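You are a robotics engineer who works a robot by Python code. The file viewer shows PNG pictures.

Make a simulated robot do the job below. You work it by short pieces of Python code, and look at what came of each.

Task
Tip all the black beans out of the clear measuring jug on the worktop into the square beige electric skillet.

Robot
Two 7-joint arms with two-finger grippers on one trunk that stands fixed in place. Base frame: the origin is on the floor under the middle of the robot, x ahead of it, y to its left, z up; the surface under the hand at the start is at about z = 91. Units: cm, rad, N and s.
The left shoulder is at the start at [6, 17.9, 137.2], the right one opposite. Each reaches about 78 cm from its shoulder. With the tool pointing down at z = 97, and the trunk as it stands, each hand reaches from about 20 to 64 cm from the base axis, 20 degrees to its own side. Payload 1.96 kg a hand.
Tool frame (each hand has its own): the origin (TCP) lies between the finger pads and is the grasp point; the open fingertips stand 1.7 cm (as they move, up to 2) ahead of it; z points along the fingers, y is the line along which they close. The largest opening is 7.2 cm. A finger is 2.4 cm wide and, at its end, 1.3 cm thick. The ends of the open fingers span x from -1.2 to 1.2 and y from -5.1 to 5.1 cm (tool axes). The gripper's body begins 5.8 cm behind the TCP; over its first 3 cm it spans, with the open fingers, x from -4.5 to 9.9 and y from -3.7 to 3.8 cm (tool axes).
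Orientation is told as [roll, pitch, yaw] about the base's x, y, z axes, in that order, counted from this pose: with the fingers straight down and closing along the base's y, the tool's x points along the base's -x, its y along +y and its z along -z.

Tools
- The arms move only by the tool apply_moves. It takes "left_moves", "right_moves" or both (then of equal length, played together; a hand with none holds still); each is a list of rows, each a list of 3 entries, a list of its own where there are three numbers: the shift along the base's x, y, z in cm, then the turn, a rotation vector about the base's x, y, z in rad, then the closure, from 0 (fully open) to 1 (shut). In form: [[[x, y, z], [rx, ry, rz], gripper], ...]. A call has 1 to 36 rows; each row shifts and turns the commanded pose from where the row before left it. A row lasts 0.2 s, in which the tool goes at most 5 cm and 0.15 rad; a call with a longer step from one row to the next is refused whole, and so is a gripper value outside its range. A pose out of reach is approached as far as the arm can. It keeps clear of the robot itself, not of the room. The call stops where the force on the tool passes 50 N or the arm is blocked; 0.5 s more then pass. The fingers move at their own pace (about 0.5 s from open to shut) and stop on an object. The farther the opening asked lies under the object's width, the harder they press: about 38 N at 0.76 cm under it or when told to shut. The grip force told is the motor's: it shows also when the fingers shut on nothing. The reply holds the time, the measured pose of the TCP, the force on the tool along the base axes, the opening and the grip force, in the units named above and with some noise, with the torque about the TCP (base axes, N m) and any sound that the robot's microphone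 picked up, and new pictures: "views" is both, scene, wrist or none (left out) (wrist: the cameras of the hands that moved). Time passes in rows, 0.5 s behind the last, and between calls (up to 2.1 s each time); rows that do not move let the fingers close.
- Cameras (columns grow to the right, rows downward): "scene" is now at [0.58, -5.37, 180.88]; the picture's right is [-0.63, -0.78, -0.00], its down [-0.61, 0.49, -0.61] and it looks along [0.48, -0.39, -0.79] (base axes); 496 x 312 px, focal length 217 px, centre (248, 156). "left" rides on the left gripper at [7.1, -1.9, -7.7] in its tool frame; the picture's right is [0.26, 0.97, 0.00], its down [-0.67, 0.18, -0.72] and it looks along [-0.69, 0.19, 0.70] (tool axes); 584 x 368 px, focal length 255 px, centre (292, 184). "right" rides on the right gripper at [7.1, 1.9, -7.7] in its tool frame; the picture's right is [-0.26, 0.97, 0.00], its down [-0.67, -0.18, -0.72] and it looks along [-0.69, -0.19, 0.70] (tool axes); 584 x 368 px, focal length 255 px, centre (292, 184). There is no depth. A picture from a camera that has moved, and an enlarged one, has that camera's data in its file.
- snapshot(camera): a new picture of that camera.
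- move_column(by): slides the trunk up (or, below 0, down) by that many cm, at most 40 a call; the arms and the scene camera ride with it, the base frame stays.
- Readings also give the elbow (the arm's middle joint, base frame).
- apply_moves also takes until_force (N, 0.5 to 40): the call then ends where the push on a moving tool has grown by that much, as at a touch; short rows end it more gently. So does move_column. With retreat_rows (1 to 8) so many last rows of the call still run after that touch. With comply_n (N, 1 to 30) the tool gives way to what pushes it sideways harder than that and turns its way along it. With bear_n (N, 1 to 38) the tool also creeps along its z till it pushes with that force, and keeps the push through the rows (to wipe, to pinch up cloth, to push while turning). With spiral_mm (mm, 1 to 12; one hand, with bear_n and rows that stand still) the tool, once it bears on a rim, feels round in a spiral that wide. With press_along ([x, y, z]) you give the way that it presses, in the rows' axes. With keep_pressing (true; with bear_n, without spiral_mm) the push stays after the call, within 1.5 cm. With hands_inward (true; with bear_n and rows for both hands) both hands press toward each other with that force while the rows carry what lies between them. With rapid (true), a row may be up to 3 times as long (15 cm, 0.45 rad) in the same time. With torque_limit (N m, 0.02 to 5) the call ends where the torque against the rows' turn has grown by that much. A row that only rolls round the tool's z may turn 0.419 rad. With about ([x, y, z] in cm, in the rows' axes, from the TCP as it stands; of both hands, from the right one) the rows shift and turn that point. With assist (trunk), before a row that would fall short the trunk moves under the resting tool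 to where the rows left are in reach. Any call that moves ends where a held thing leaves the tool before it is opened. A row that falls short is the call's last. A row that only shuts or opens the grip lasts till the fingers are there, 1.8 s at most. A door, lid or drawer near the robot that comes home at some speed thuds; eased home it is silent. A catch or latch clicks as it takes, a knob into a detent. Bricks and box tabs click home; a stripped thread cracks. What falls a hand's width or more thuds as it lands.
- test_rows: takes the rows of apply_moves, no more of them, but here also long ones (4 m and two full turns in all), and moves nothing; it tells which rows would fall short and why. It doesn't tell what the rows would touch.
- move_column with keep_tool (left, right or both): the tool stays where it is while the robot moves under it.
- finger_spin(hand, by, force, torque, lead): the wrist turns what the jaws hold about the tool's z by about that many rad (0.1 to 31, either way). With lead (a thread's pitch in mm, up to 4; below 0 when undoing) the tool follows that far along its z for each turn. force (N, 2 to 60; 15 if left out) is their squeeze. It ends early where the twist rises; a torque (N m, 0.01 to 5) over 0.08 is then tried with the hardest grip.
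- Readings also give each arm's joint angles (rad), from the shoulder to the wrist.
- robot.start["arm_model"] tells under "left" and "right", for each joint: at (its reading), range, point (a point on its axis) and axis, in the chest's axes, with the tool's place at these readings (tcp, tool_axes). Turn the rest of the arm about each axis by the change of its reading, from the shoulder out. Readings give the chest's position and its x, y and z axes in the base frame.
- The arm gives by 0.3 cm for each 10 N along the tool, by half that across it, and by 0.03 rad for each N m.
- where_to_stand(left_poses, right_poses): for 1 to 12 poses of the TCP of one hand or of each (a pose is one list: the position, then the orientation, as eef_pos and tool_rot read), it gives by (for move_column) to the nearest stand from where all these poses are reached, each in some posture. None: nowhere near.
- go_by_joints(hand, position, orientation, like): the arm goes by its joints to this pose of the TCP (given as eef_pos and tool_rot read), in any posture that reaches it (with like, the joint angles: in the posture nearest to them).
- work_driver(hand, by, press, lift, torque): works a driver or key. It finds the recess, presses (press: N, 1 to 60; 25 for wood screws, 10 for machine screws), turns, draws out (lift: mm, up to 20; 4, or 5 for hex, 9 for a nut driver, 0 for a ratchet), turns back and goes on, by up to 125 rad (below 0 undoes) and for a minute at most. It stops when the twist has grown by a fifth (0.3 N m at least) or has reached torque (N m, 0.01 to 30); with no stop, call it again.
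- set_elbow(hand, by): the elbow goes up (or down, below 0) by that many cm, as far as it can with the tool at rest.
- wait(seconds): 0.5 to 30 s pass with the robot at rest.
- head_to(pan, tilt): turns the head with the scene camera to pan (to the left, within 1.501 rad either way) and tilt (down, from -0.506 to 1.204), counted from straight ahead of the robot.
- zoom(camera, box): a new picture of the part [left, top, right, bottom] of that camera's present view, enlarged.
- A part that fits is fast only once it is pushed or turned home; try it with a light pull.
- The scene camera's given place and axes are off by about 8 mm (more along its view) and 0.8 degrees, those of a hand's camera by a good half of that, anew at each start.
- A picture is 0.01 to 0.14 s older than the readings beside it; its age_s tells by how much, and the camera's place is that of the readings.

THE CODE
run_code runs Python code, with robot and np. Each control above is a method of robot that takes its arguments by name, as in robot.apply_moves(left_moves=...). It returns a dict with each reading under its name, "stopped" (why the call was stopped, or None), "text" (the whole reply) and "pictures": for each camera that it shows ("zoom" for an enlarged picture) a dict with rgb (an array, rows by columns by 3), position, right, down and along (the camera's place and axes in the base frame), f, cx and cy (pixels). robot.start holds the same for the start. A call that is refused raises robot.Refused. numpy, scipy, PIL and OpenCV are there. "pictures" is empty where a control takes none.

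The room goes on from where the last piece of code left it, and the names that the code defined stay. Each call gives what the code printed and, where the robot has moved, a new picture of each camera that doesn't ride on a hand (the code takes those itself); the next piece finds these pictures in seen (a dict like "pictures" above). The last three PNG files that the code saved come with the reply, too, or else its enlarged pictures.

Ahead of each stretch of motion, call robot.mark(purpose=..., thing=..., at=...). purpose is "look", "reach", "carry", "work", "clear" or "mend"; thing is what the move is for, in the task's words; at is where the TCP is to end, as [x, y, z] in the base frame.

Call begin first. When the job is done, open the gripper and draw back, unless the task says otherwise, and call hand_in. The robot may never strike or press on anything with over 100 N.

Request:
begin()

```text
The code runs in /workdir/runs/start0.
clock: 0.0
left_eef_pos: [45.65, -8.85, 136.33]
left_tool_rot: [0.001, 0.0, 0.0]
left_wrist_force: [-0.4, -0.8, -0.2]
left_ft_torque: [-0.04, -0.03, -0.02]
left_width: 7.19
left_grip_force: 0.1
left_joint angles: [0.089, 0.801, 1.171, 1.286, 2.416, -1.497, -2.142]
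left_elbow: [26.44, 16.49, 154.96]
right_eef_pos: [17.12, -51.02, 125.58]
right_tool_rot: [0.0, 0.002, 0.0]
right_wrist_force: [0.7, -0.5, 0.1]
right_ft_torque: [0.01, 0.02, 0.03]
right_width: 7.17
right_grip_force: 0.0
right_joint angles: [1.251, 0.213, 0.0, 2.091, 0.0, 0.838, -1.25]
right_elbow: [8.98, -26.65, 162.88]
trunk travel left (down, up): [-91.7, 7.3]
chest position: [0.18, -0.15, 137.13]
chest axes: [[1.0, 0.0002, -0.0012], [-0.0002, 1.0, 0.0014], [0.0012, -0.0014, 1.0]]
head pan, tilt: [-0.677, 0.908]
at 0 s; pictures: scene
```

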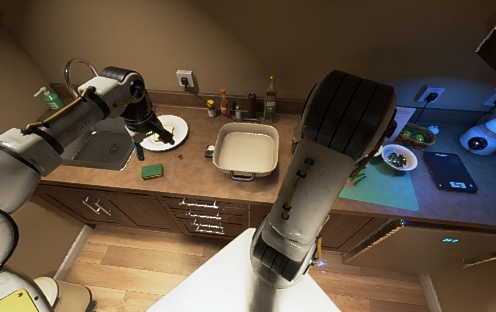

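```python
from PIL import Image
print(robot.start.keys())
print(robot.start["arm_model"])
def save(p,name,s=2):
    im=Image.fromarray(p['rgb']); im=im.resize((im.width*s,im.height*s),Image.LANCZOS); im.save(name)
def cam(p): return {k:(np.round(v,3).tolist() if k!='rgb' else v.shape) for k,v in p.items()}
P0={}
for c in ['scene','left','right']:
    r=robot.snapshot(camera=c); p=r['pictures'][c]; P0[c]=p; save(p,c+'.png'); print(c,cam(p))
```

```text
dict_keys(['stopped', 'text', 'clock', 'left_eef_pos', 'left_tool_rot', 'left_wrist_force', 'left_ft_torque', 'left_width', 'left_grip_force', 'left_joint angles', 'left_elbow', 'right_eef_pos', 'right_tool_rot', 'right_wrist_force', 'right_ft_torque', 'right_width', 'right_grip_force', 'right_joint angles', 'right_elbow', 'trunk travel left (down, up)', 'chest position', 'chest axes', 'head pan, tilt', 'pictures', 'arm_model'])
{'left': {'at': [0.08988, 0.80146, 1.17112, 1.28648, 2.41501, -1.49679, -2.14152], 'range': [[-2.25147, 2.25147], [-0.31416, 2.70526], [-2.56563, 2.56563], [0.03491, 2.56563], [-2.86234, 2.86234], [-2.00713, 0.95993], [-3.00197, 3.00197]], 'point': [[5.84, 18.04, -9.98], [5.83, 18.05, 0.02], [11.62, 18.58, 5.66], [26.34, 16.73, 17.86], [33.76, 9.4, 19.73], [45.24, -8.47, 18.21], [45.25, -8.48, 11.21]], 'axis': [[-0.0012, 0.0014, 1.0], [-0.0897, 0.996, -0.0015], [-0.7146, -0.0654, -0.6965], [0.6042, 0.4441, -0.6616], [-0.5389, 0.8394, 0.0713], [-0.8415, -0.5402, -0.0013], [-0.0026, 0.0015, 1.0]], 'slides': [False, False, False, False, False, False, False], 'tcp': [45.29, -8.5, -0.59], 'tool_axes': [[-1.0, 0.0001, -0.0026], [0.0001, 1.0, -0.0015], [0.0026, -0.0015, -1.0]]}, 'right': {'at': [1.2507, 0.21363, 0.00052, 2.09038, -0.00017, 0.83706, -1.25018], 'range': [[-2.25147, 2.25147], [-0.31416, 2.70526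], [-2.56563, 2.56563], [0.03491, 2.56563], [-2.86234, 2.86234], [-2.00713, 0.95993], [-3.00197, 3.00197]], 'point': [[5.84, -17.67, -9.93], [5.83, -17.66, 0.07], [6.36, -19.28, 7.99], [8.66, -26.26, 25.73], [11.74, -35.53, 21.62], [16.74, -50.56, 7.4], [16.76, -50.57, 0.4]], 'axis': [[0.0012, -0.0014, -1.0], [0.9492, 0.3146, 0.0007], [0.0655, -0.1998, 0.9776], [0.9491, 0.3151, 0.0008], [0.235, -0.7062, -0.6679], [0.9491, 0.3151, 0.0008], [0.0014, -0.002, -1.0]], 'slides': [False, False, False, False, False, False, False], 'tcp': [16.77, -50.6, -11.4], 'tool_axes': [[-1.0, 0.0, -0.0014], [0.0, 1.0, -0.002], [0.0014, -0.002, -1.0]]}}
scene {'position': [0.58, -5.37, 180.88], 'right': [-0.627, -0.779, -0.0], 'down': [-0.614, 0.495, -0.615], 'along': [0.479, -0.385, -0.789], 'f': 217.1, 'cx': 248.0, 'cy': 156.0, 'age_s': 0.108, 'rgb': (312, 496, 3)}
left {'position': [38.66, -10.8, 144.05], 'right': [-0.262, 0.965, 0.001], 'down': [0.674, 0.182, 0.716], 'along': [0.691, 0.189, -0.698], 'f': 255.3, 'cx': 292.0, 'cy': 184.0, 'age_s': 0.099, 'rgb': (368, 584, 3)}
right {'position': [10.04, -49.05, 133.38], 'right': [0.263, 0.965, -0.003], 'down': [0.676, -0.182, 0.714], 'along': [0.688, -0.189, -0.7], 'f': 255.3, 'cx': 292.0, 'cy': 184.0, 'age_s': 0.121, 'rgb': (368, 584, 3)}
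at 0 s; pictures: scene.png, left.png, right.png
```

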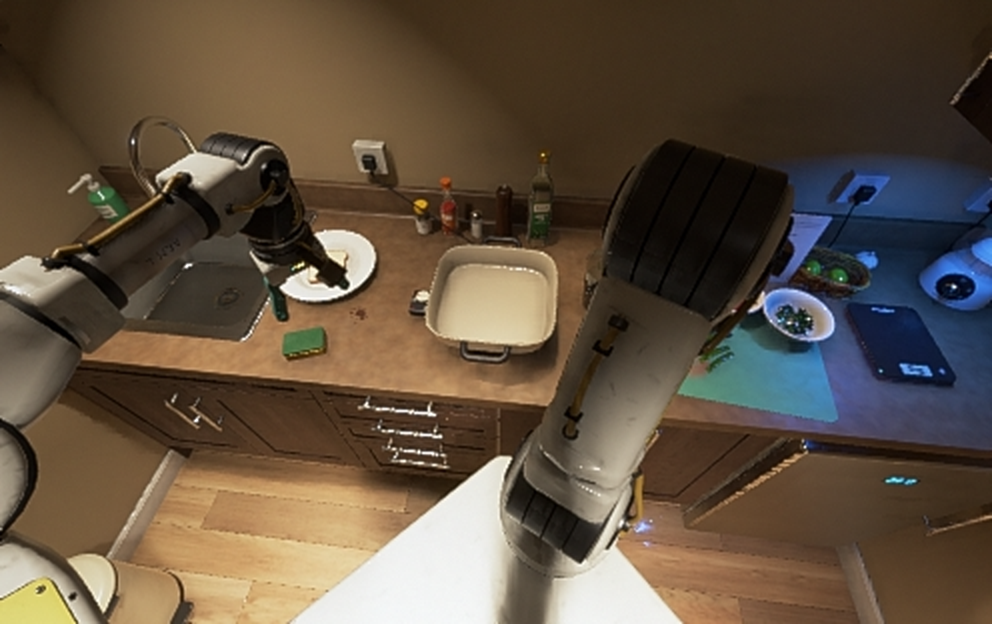

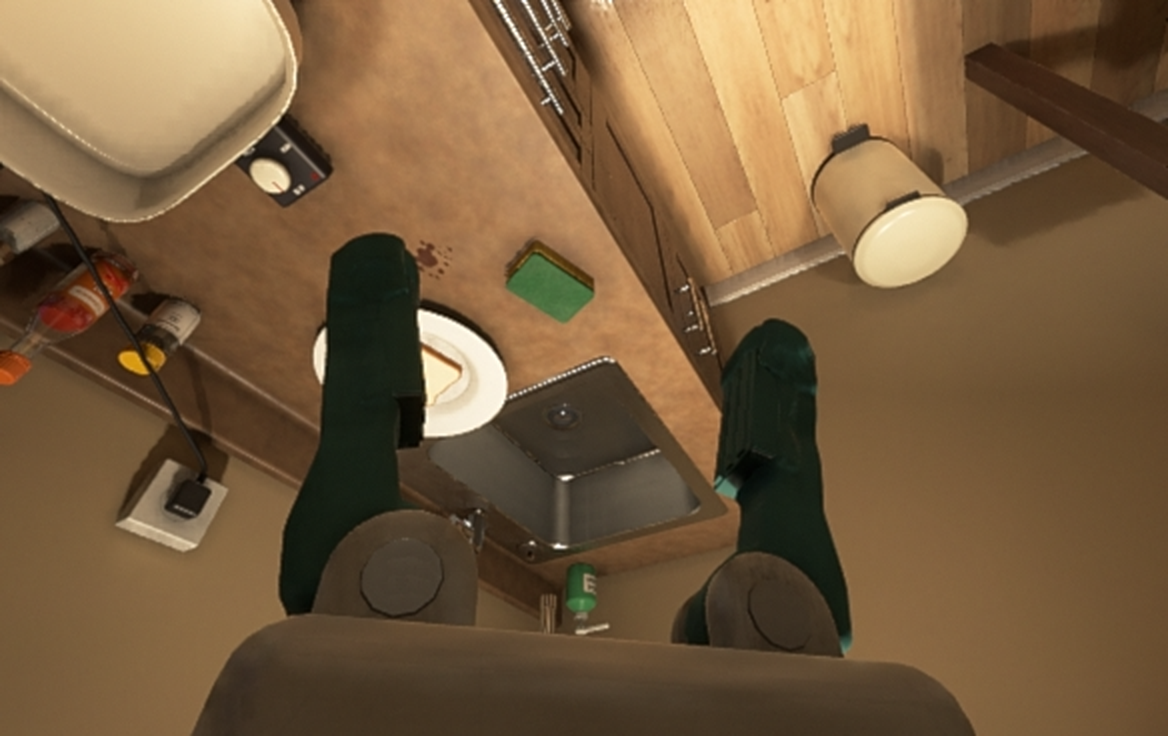

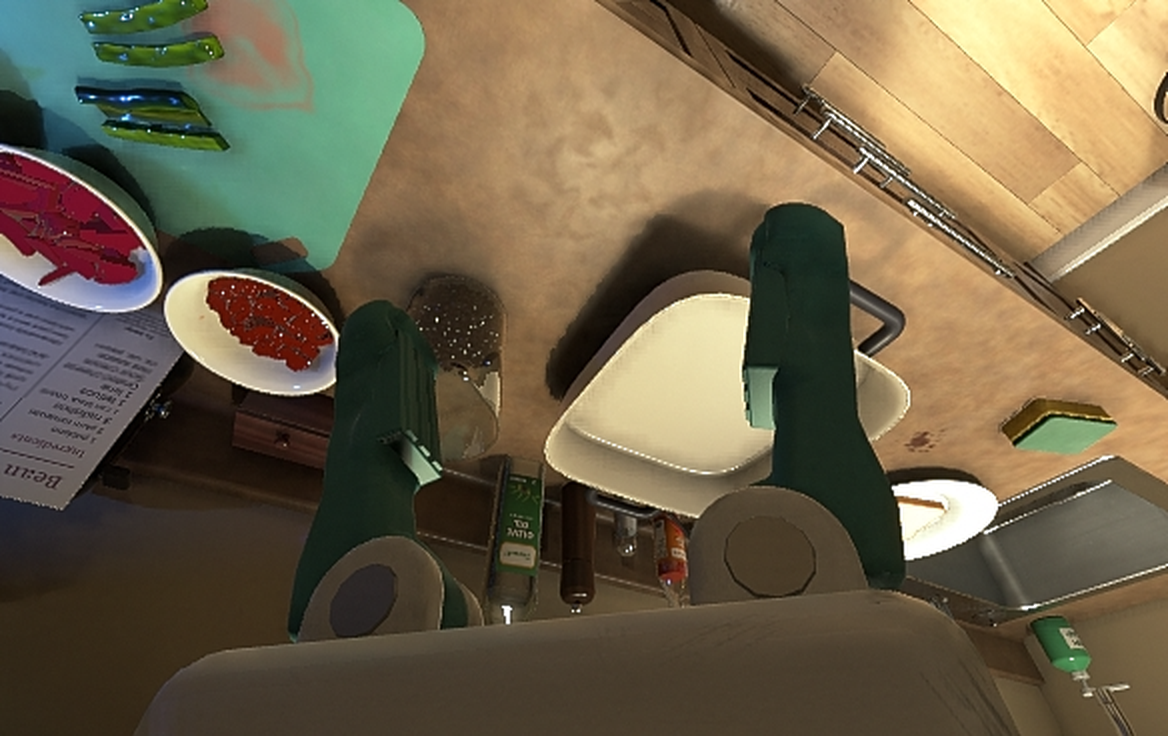

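```python
r=robot.zoom(camera='right',box=[170,120,310,250]); Z1=r['pictures']['zoom']; print(cam(Z1)); save(Z1,'z1.png',2)
r=robot.zoom(camera='scene',box=[195,95,325,195]); Z2=r['pictures']['zoom']; print(cam(Z2)); save(Z2,'z2.png',2)
def ray(p,u,v):
    d=np.array(p['along'])+np.array(p['right'])*(u-p['cx'])/p['f']+np.array(p['down'])*(v-p['cy'])/p['f']
    return np.array(p['position']),d/np.linalg.norm(d)
def onz(p,u,v,z):
    o,d=ray(p,u,v); return o+d*(z-o[2])/d[2]
def proj(p,X):
    d=np.array(X,float)-np.array(p['position']); z=d@np.array(p['along'])
    return np.stack([p['cx']+p['f']*(d@np.array(p['right']))/z,p['cy']+p['f']*(d@np.array(p['down']))/z],-1)
def tri(*obs):
    A=np.zeros((3,3));b=np.zeros(3)
    rs=[ray(*o) for o in obs]
    for o,d in rs:
        M=np.eye(3)-np.outer(d,d);A+=M;b+=M@o
    X=np.linalg.solve(A,b)
    return X,[np.linalg.norm(np.cross(X-o,d)) for o,d in rs]
np.set_printoptions(precision=2,suppress=True)
print(onz(P0['right'],228,155,91))
print('stain',tri((P0['scene'],179.5,157),(P0['left'],215,129.5),(P0['right'],461,220)))
print('stain',onz(P0['scene'],179.5,157,91),onz(P0['left'],215,129.5,91),onz(P0['right'],461,220,91))
```

```text
{'position': [10.04, -49.05, 133.38], 'right': [0.263, 0.965, -0.003], 'down': [0.676, -0.182, 0.714], 'along': [0.688, -0.189, -0.7], 'f': 722.7, 'cx': 439.2, 'cy': 181.2, 'age_s': 0.121, 'rgb': (368, 584, 3)}
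{'position': [0.58, -5.37, 180.88], 'right': [-0.627, -0.779, -0.0], 'down': [-0.614, 0.495, -0.615], 'along': [0.479, -0.385, -0.789], 'f': 677.5, 'cx': 210.6, 'cy': 190.3, 'age_s': 0.108, 'rgb': (312, 496, 3)}
[ 39.67 -71.34  91.  ]
stain (array([ 76.44, -19.98,  92.  ]), [np.float64(0.804426645900335), np.float64(0.7008581481945888), np.float64(0.3470682492277671)])
stain [ 77.12 -20.94  91.  ] [ 77.67 -19.61  91.  ] [ 77.54 -19.19  91.  ]
at 0 s; pictures: z1.png, z2.png
```

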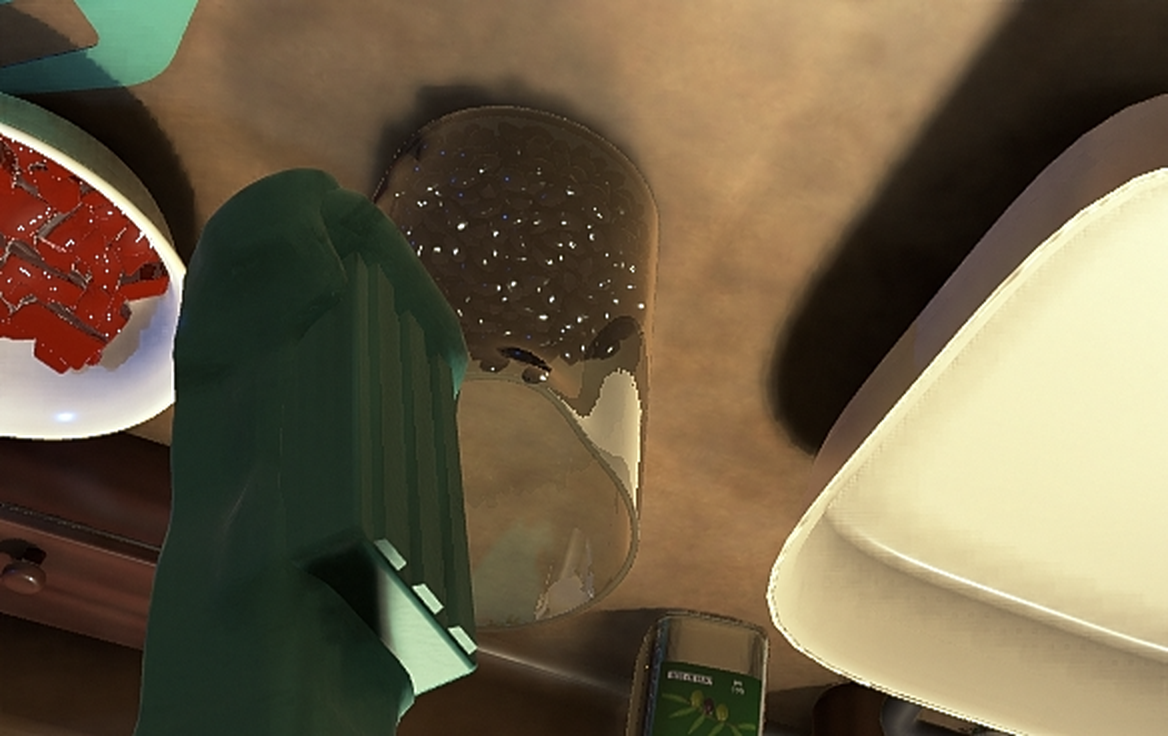

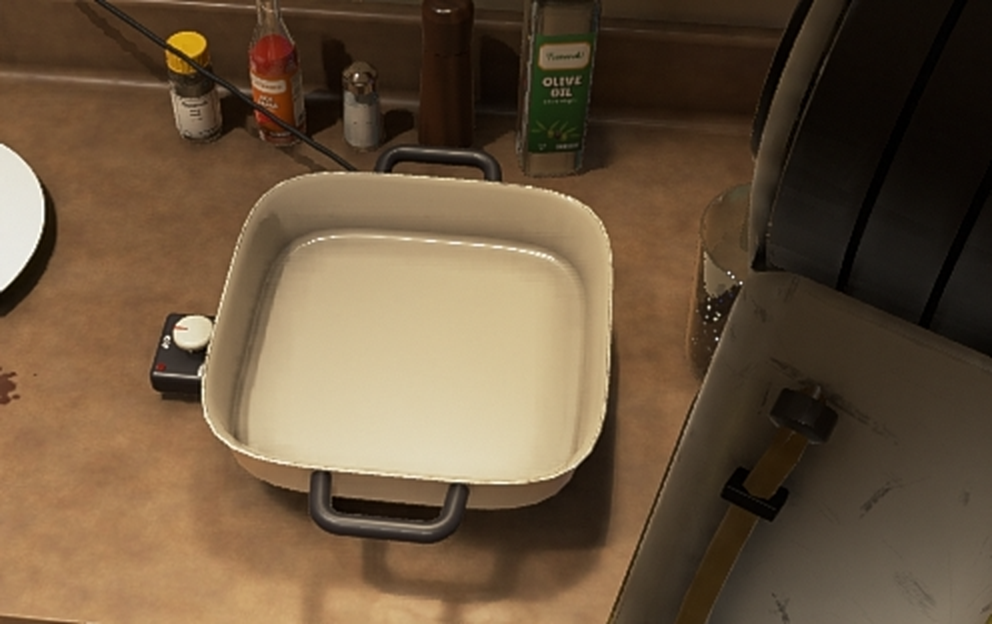

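```python
import cv2
def topview(p,z,xr=(0,110),yr=(-120,0),s=8):
    # image: up = +x, left = +y
    xs=np.arange(xr[1],xr[0],-1/s); ys=np.arange(yr[1],yr[0],-1/s)
    X,Y=np.meshgrid(xs,ys,indexing='ij')
    W=np.stack([X,Y,np.full_like(X,z)],-1)
    uv=proj(p,W).astype(np.float32)
    dep=(W-np.array(p['position']))@np.array(p['along'])
    uv[dep<1]=-100
    im=cv2.remap(p['rgb'],uv[...,0],uv[...,1],cv2.INTER_CUBIC)
    im=np.ascontiguousarray(im)
    for x in range(int(np.ceil(xr[0]/10)*10),int(xr[1])+1,10):
        r=int((xr[1]-x)*s); cv2.line(im,(0,r),(im.shape[1],r),(0,255,255),1); cv2.putText(im,str(x),(2,r-2),0,0.45,(255,255,0),1)
    for y in range(int(np.ceil(yr[0]/10)*10),int(yr[1])+1,10):
        c=int((yr[1]-y)*s); cv2.line(im,(c,0),(c,im.shape[0]),(0,255,255),1); cv2.putText(im,str(y),(c+2,12),0,0.45,(255,255,0),1)
    return im
Image.fromarray(topview(P0['scene'],91,(-30,100),(-125,5),7)).save('t1.png')
Image.fromarray(topview(P0['right'],91,(-30,100),(-125,5),7)).save('t2.png')
```

```text
at 0 s; pictures: t1.png, t2.png
```

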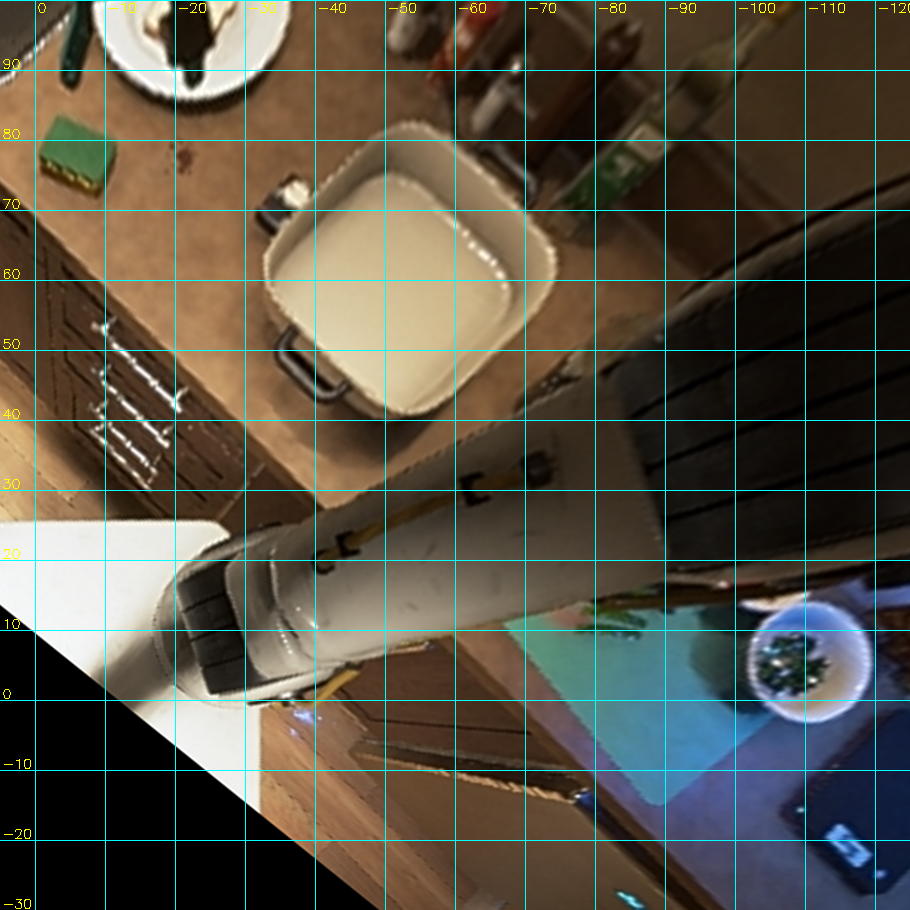

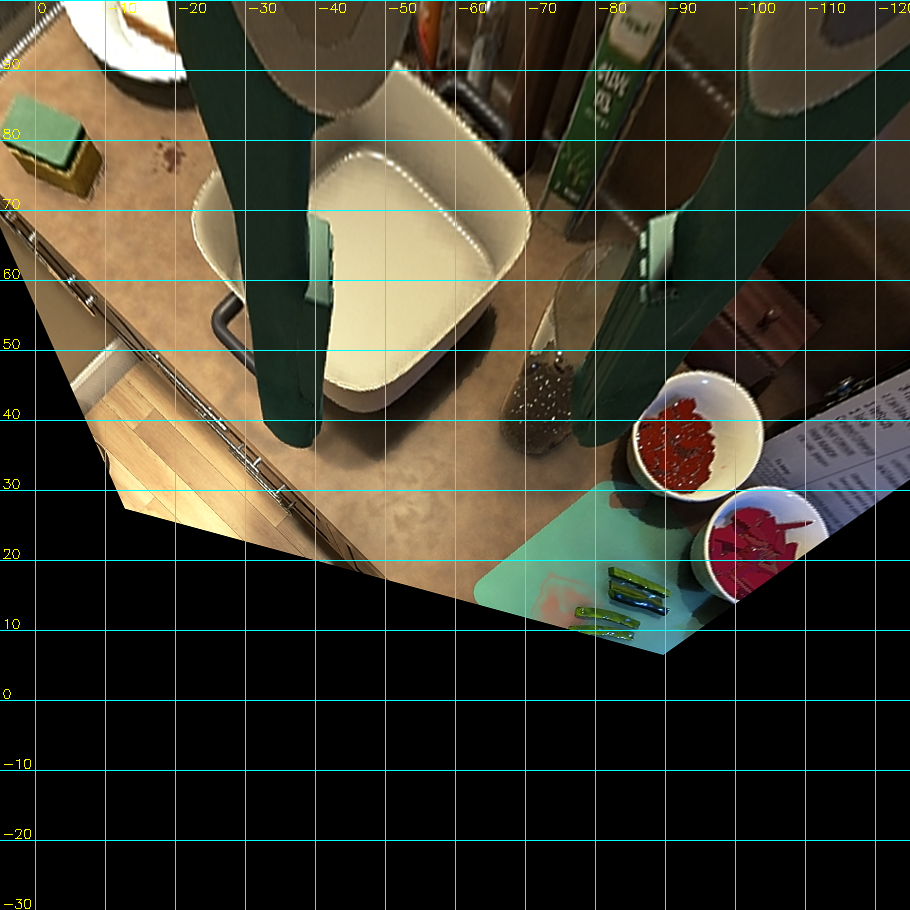

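```python
r=robot.zoom(camera='right',box=[185,175,283,237]); Z3=r['pictures']['zoom']; print(cam(Z3))
r=robot.zoom(camera='scene',box=[262,122,345,174]); Z4=r['pictures']['zoom']; print(cam(Z4))
r=robot.zoom(camera='right',box=[150,125,260,195]); Z5=r['pictures']['zoom']; print(cam(Z5))
def saveg(p,name,s=2,g=0.6):
    a=(255*(p['rgb']/255.)**g).astype(np.uint8)
    im=Image.fromarray(a); im=im.resize((im.width*s,im.height*s),Image.LANCZOS); im.save(name)
saveg(Z3,'z3.png');saveg(Z4,'z4.png');saveg(Z5,'z5.png')
```

```text
{'position': [10.04, -49.05, 133.38], 'right': [0.263, 0.965, -0.003], 'down': [0.676, -0.182, 0.714], 'along': [0.688, -0.189, -0.7], 'f': 1515.3, 'cx': 636.3, 'cy': 53.4, 'age_s': 0.121, 'rgb': (368, 584, 3)}
{'position': [0.58, -5.37, 180.88], 'right': [-0.627, -0.779, -0.0], 'down': [-0.614, 0.495, -0.615], 'along': [0.479, -0.385, -0.789], 'f': 1297.6, 'cx': -83.7, 'cy': 203.8, 'age_s': 0.108, 'rgb': (312, 496, 3)}
{'position': [10.04, -49.05, 133.38], 'right': [0.263, 0.965, -0.003], 'down': [0.676, -0.182, 0.714], 'along': [0.688, -0.189, -0.7], 'f': 1342.1, 'cx': 749.4, 'cy': 310.2, 'age_s': 0.121, 'rgb': (368, 584, 3)}
at 0 s; pictures: z3.png, z4.png, z5.png
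```

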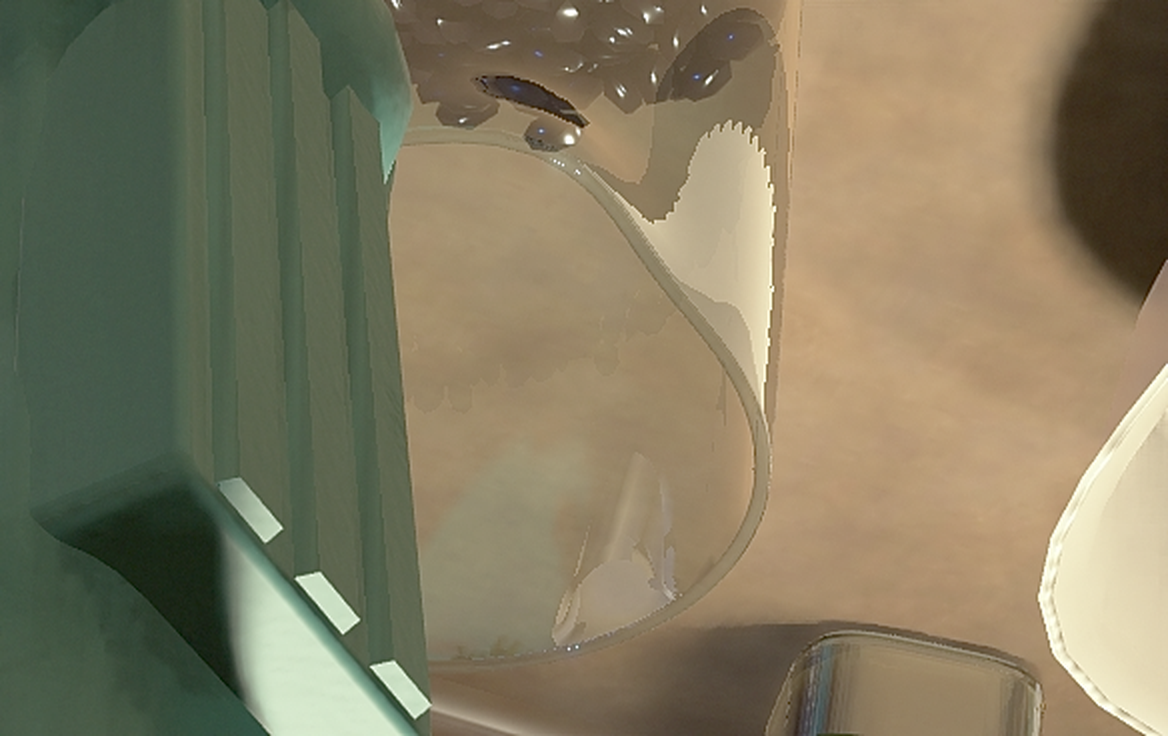

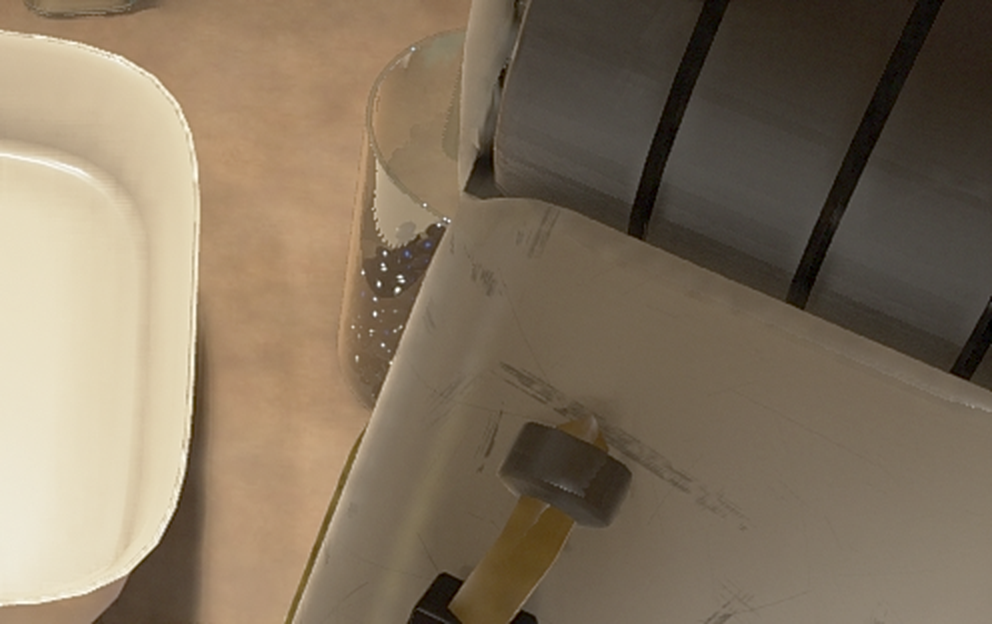

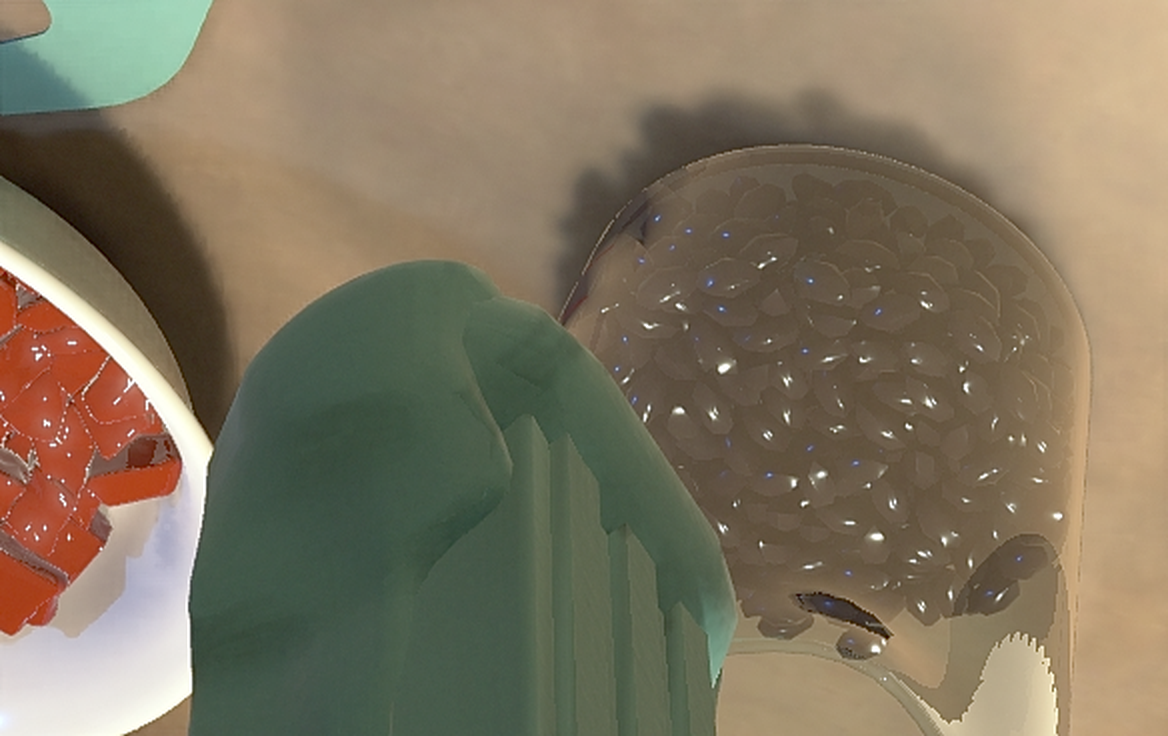

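```python
rim3=np.array([(400,138),(460,135),(520,143),(565,162),(600,195),(640,247),(690,312),(735,370),(760,430),(762,490),(740,550),(690,597),(620,635),(540,657),(440,664)])/2
rim4=np.array([(462,33),(430,40),(400,57),(376,85),(368,118),(375,152),(395,183),(425,205),(450,222)])/2
import matplotlib; matplotlib.use('Agg')
import matplotlib.pyplot as plt
fig,ax=plt.subplots(2,3,figsize=(14,9))
for a,z in zip(ax.flat,[101,102.5,104,105.5,107,108.5]):
    A=np.array([onz(Z3,*q,z) for q in rim3]);B=np.array([onz(Z4,*q,z) for q in rim4])
    a.plot(A[:,0],A[:,1],'r.-');a.plot(B[:,0],B[:,1],'b.-');a.set_aspect('equal');a.set_title(str(z));a.grid()
    C=np.array([onz(Z5,*q,91.3) for q in np.array([(620,212),(690,165),(790,146),(880,160),(960,192),(1030,245),(1075,305)])/2]);a.plot(C[:,0],C[:,1],'g.-')
plt.savefig('f.png')
```

```text
Traceback (most recent call last):
  File "code5", line 3, in <module>
    import matplotlib; matplotlib.use('Agg')
    ^^^^^^^^^^^^^^^^^
ModuleNotFoundError: No module named 'matplotlib'
at 0 s; pictures: none, as the robot has not moved
```

```python
def canvas(xr,yr,s):
    im=np.full((int((xr[1]-xr[0])*s),int((yr[1]-yr[0])*s),3),255,np.uint8)
    f=lambda P:(int((yr[1]-P[1])*s),int((xr[1]-P[0])*s))
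    for x in range(int(np.ceil(xr[0]/5)*5),int(xr[1])+1,5):
        r=f((x,0))[1]; cv2.line(im,(0,r),(im.shape[1],r),(200,200,200),1); cv2.putText(im,str(x),(2,r-2),0,0.4,(0,0,0),1)
    for y in range(int(np.ceil(yr[0]/5)*5),int(yr[1])+1,5):
        c=f((0,y))[0]; cv2.line(im,(c,0),(c,im.shape[0]),(200,200,200),1); cv2.putText(im,str(y),(c+2,12),0,0.4,(0,0,0),1)
    return im,f
ims=[]
for z in [101,102.5,104,105.5,107,108.5]:
    im,f=canvas((30,52),(-82,-60),18)
    A=np.array([onz(Z3,*q,z) for q in rim3]);B=np.array([onz(Z4,*q,z) for q in rim4])
    C=np.array([onz(Z5,*q,91.3) for q in np.array([(620,212),(690,165),(790,146),(880,160),(960,192),(1030,245),(1075,305)])/2])
    for S,c in [(A,(255,0,0)),(B,(0,0,255)),(C,(0,160,0))]:
        cv2.polylines(im,[np.array([f(q) for q in S])],False,c,2)
    cv2.putText(im,str(z),(300,380),0,0.7,(0,0,0),2); ims.append(im)
Image.fromarray(np.vstack([np.hstack(ims[:3]),np.hstack(ims[3:])])).save('f.png')
```

```text
at 0 s; pictures: f.png
```

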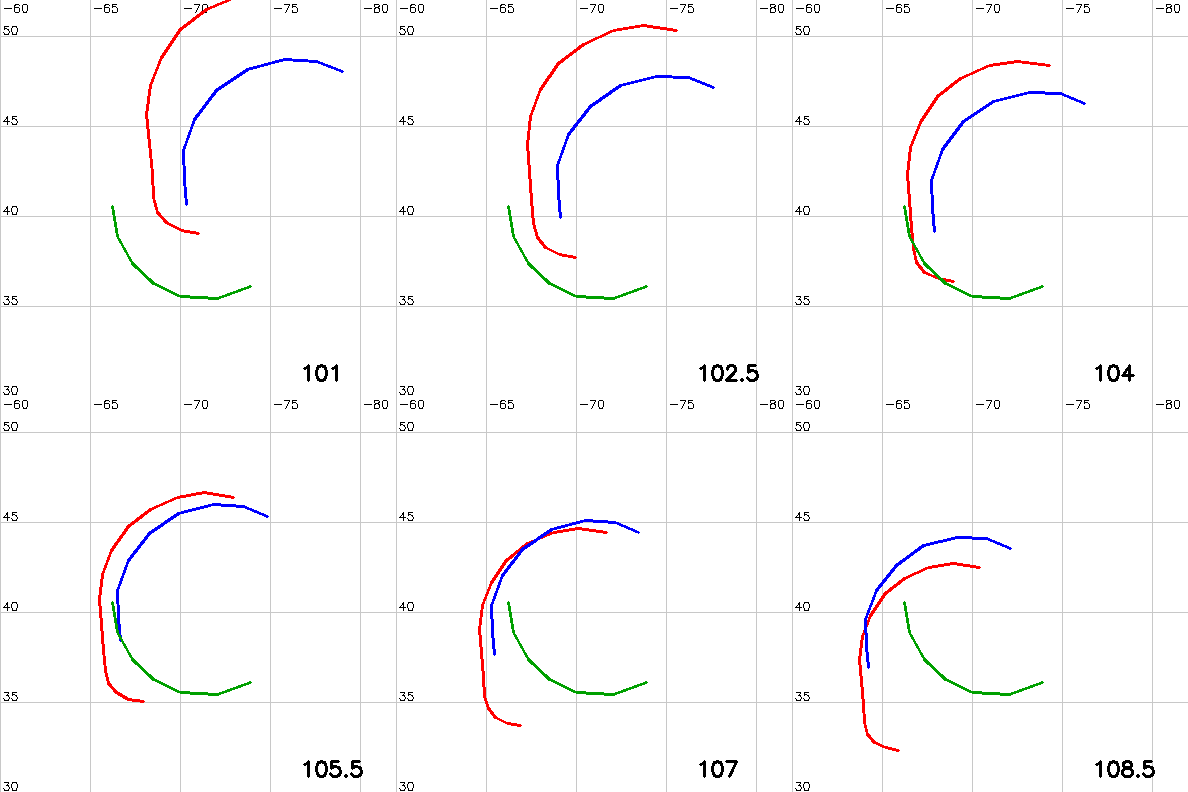

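```python
def ease(n):
    t=np.linspace(0,1,n+1); s=t*t*(3-2*t); return np.diff(s)
robot.mark(purpose='reach',thing='clear measuring jug',at=[25,-63,124])
d=np.array([8,-12,-1.5])
r=robot.apply_moves(right_moves=[[list(d*w),[0,0,0],0] for w in ease(6)],views='wrist')
print(r['text']); P1=r['pictures']['right']; save(P1,'right.png')
uv=proj(P1,[41,-71,100]); print(uv)
r=robot.zoom(camera='right',box=[int(uv[0]-110),int(uv[1]-70),int(uv[0]+110),int(uv[1]+80)]); Z6=r['pictures']['zoom']; saveg(Z6,'z6.png',2,0.75)
```

```text
clock: 1.4
left_eef_pos: [45.63, -8.83, 136.35]
left_tool_rot: [0.001, 0.0, 0.0]
left_wrist_force: [-0.4, -0.6, -0.5]
left_ft_torque: [-0.01, 0.02, 0.0]
left_width: 7.19
left_grip_force: 0.0
left_joint angles: [0.094, 0.799, 1.173, 1.292, 2.417, -1.496, -2.142]
left_elbow: [26.53, 16.76, 155.1]
right_eef_pos: [22.95, -59.19, 124.58]
right_tool_rot: [0.003, 0.004, 0.0]
right_wrist_force: [0.0, 0.3, 0.2]
right_ft_torque: [-0.04, 0.0, -0.02]
right_width: 7.17
right_grip_force: 0.0
right_joint angles: [1.192, 0.538, 0.009, 1.639, -0.007, 0.967, -1.18]
right_elbow: [12.03, -33.5, 158.64]
right hand out of reach, approached as far as the arm can: row 4 (row 4: joint 6 at its end (1 is at the shoulder); short by 0.3 cm and 0.0 rad)
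right joints allow a turn about the tool's z of: [4.189, -1.92]
trunk travel left (down, up): [-91.7, 7.3]
chest position: [0.21, -0.2, 137.13]
chest axes: [[1.0, 0.0, -0.0015], [0.0, 1.0, 0.0017], [0.0015, -0.0017, 1.0]]
head pan, tilt: [-0.677, 0.908]
[252.79 162.6 ]
at 1 s; pictures: scene, right.png, z6.png
```

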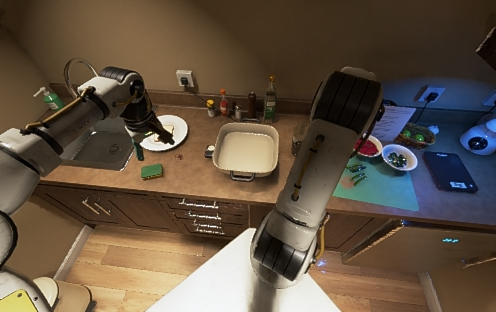

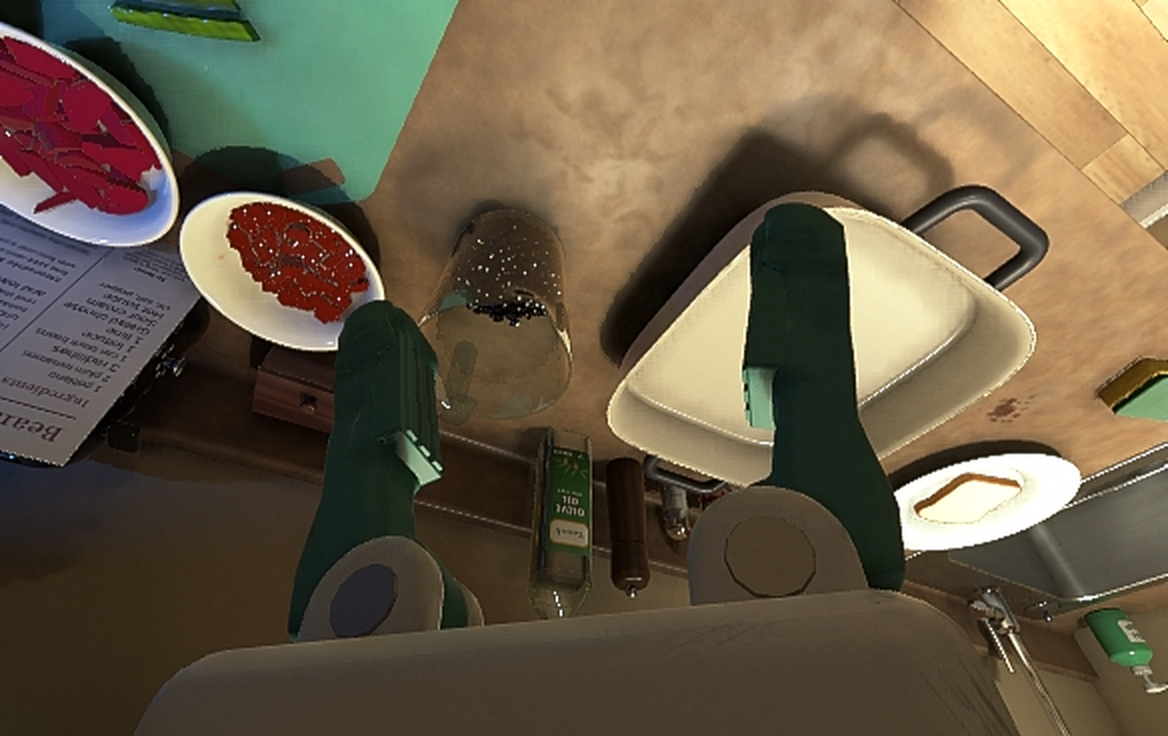

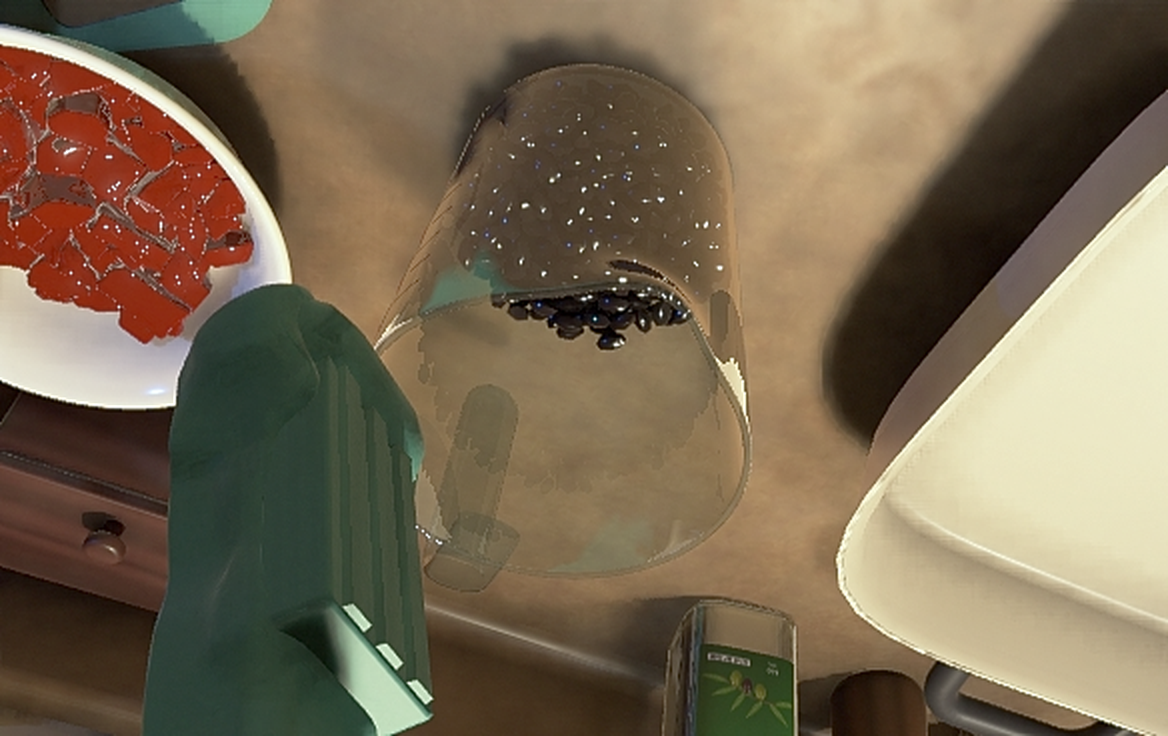

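```python
r=robot.zoom(camera='right',box=[195,155,293,217]); Z7=r['pictures']['zoom']; print(cam(Z7))
def savec(p,name,s=2,lo=None,hi=None):
    a=p['rgb'].astype(float); lo=np.percentile(a,20) if lo is None else lo; hi=np.percentile(a,99) if hi is None else hi
    a=np.clip((a-lo)/(hi-lo),0,1)*255
    im=Image.fromarray(a.astype(np.uint8)); im=im.resize((im.width*s,im.height*s),Image.LANCZOS); im.save(name)
savec(Z7,'z7.png',2,30,150)
r=robot.zoom(camera='scene',box=[262,115,345,167]); Z8=r['pictures']['zoom']; savec(Z8,'z8.png',2,10,170)
Image.fromarray(topview(Z6,105.5,(25,60),(-90,-55),24)).save('t1.png')
```

```text
{'position': [15.72, -57.39, 132.53], 'right': [0.262, 0.965, 0.002], 'down': [0.676, -0.186, 0.713], 'along': [0.688, -0.186, -0.701], 'f': 1515.3, 'cx': 576.9, 'cy': 172.1, 'age_s': 0.092, 'rgb': (368, 584, 3)}
at 1 s; pictures: z7.png, z8.png, t1.png
```

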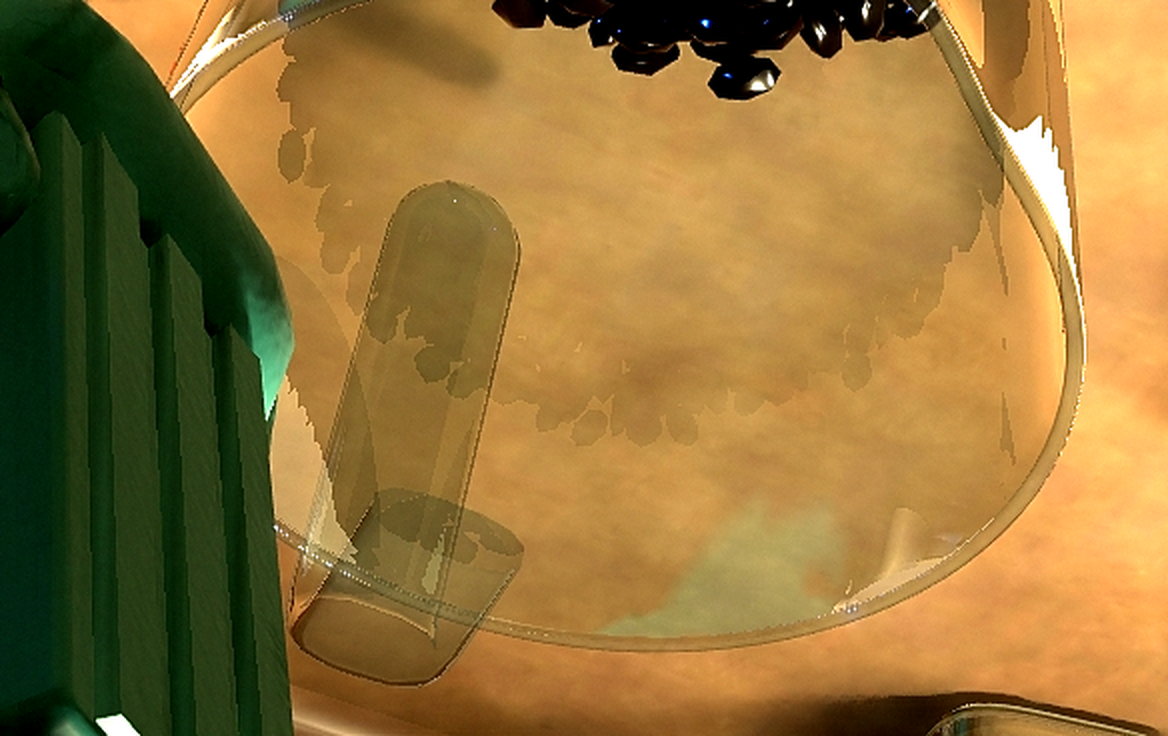

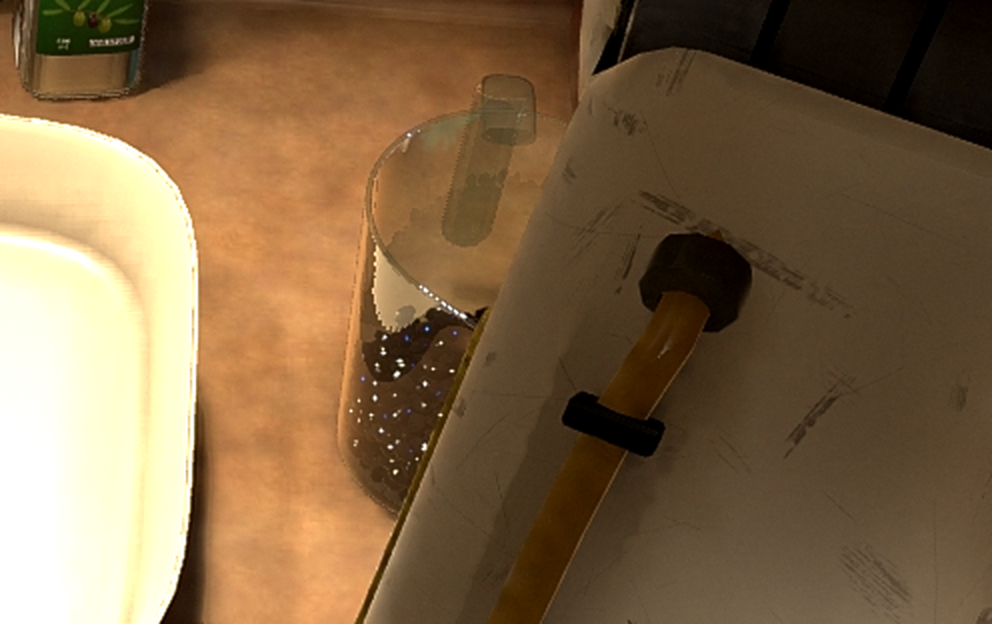

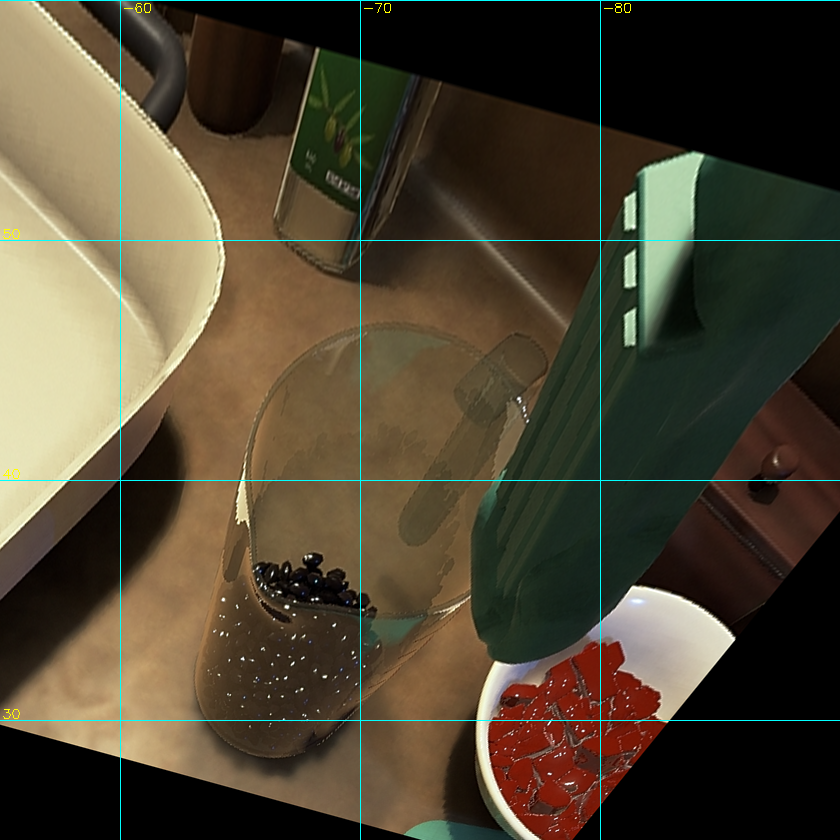

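```python
from scipy.spatial.transform import Rotation as Rot
from scipy.optimize import least_squares
R0=np.diag([-1.,1,-1])
def toolR(rpy): return Rot.from_euler('xyz',rpy).as_matrix()@R0
def toRPY(R): return Rot.from_matrix(R@R0).as_euler('xyz')
st=robot.snapshot(camera='right'); 
print({k:v for k,v in st.items() if k not in('pictures','text')})
tcp=np.array([22.95,-59.19,124.58]); Rt=toolR([0.003,0.004,0])
r=robot.zoom(camera='right',box=[110,140,290,330]); ZF=r['pictures']['zoom']
# finger face plane y=-3.6
s=70
zs=np.arange(3,-7,-1/s); xs=np.arange(-4,4,1/s)
Zg,Xg=np.meshgrid(zs,xs,indexing='ij')
W=tcp+np.stack([Xg,np.full_like(Xg,-3.6),Zg],-1)@Rt.T
uv=proj(ZF,W).astype(np.float32)
im=cv2.remap((255*(ZF['rgb']/255.)**0.5).astype(np.uint8),uv[...,0],uv[...,1],cv2.INTER_CUBIC)
for z in range(-6,3): cv2.line(im,(0,int((3-z)*s)),(40,int((3-z)*s)),(255,255,0),1); cv2.putText(im,str(z),(42,int((3-z)*s)),0,0.5,(255,255,0),1)
for x in range(-3,4): cv2.line(im,(int((x+4)*s),0),(int((x+4)*s),40),(255,255,0),1); cv2.putText(im,str(x),(int((x+4)*s),55),0,0.5,(255,255,0),1)
Image.fromarray(im).save('f.png')
r=robot.zoom(camera='right',box=[340,90,480,300]); ZF2=r['pictures']['zoom']; saveg(ZF2,'z2.png',2,0.5); saveg(ZF,'z1.png',2,0.5)
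```

```text
{'stopped': None, 'taken': ''}
at 1 s; pictures: f.png, z2.png, z1.png
```

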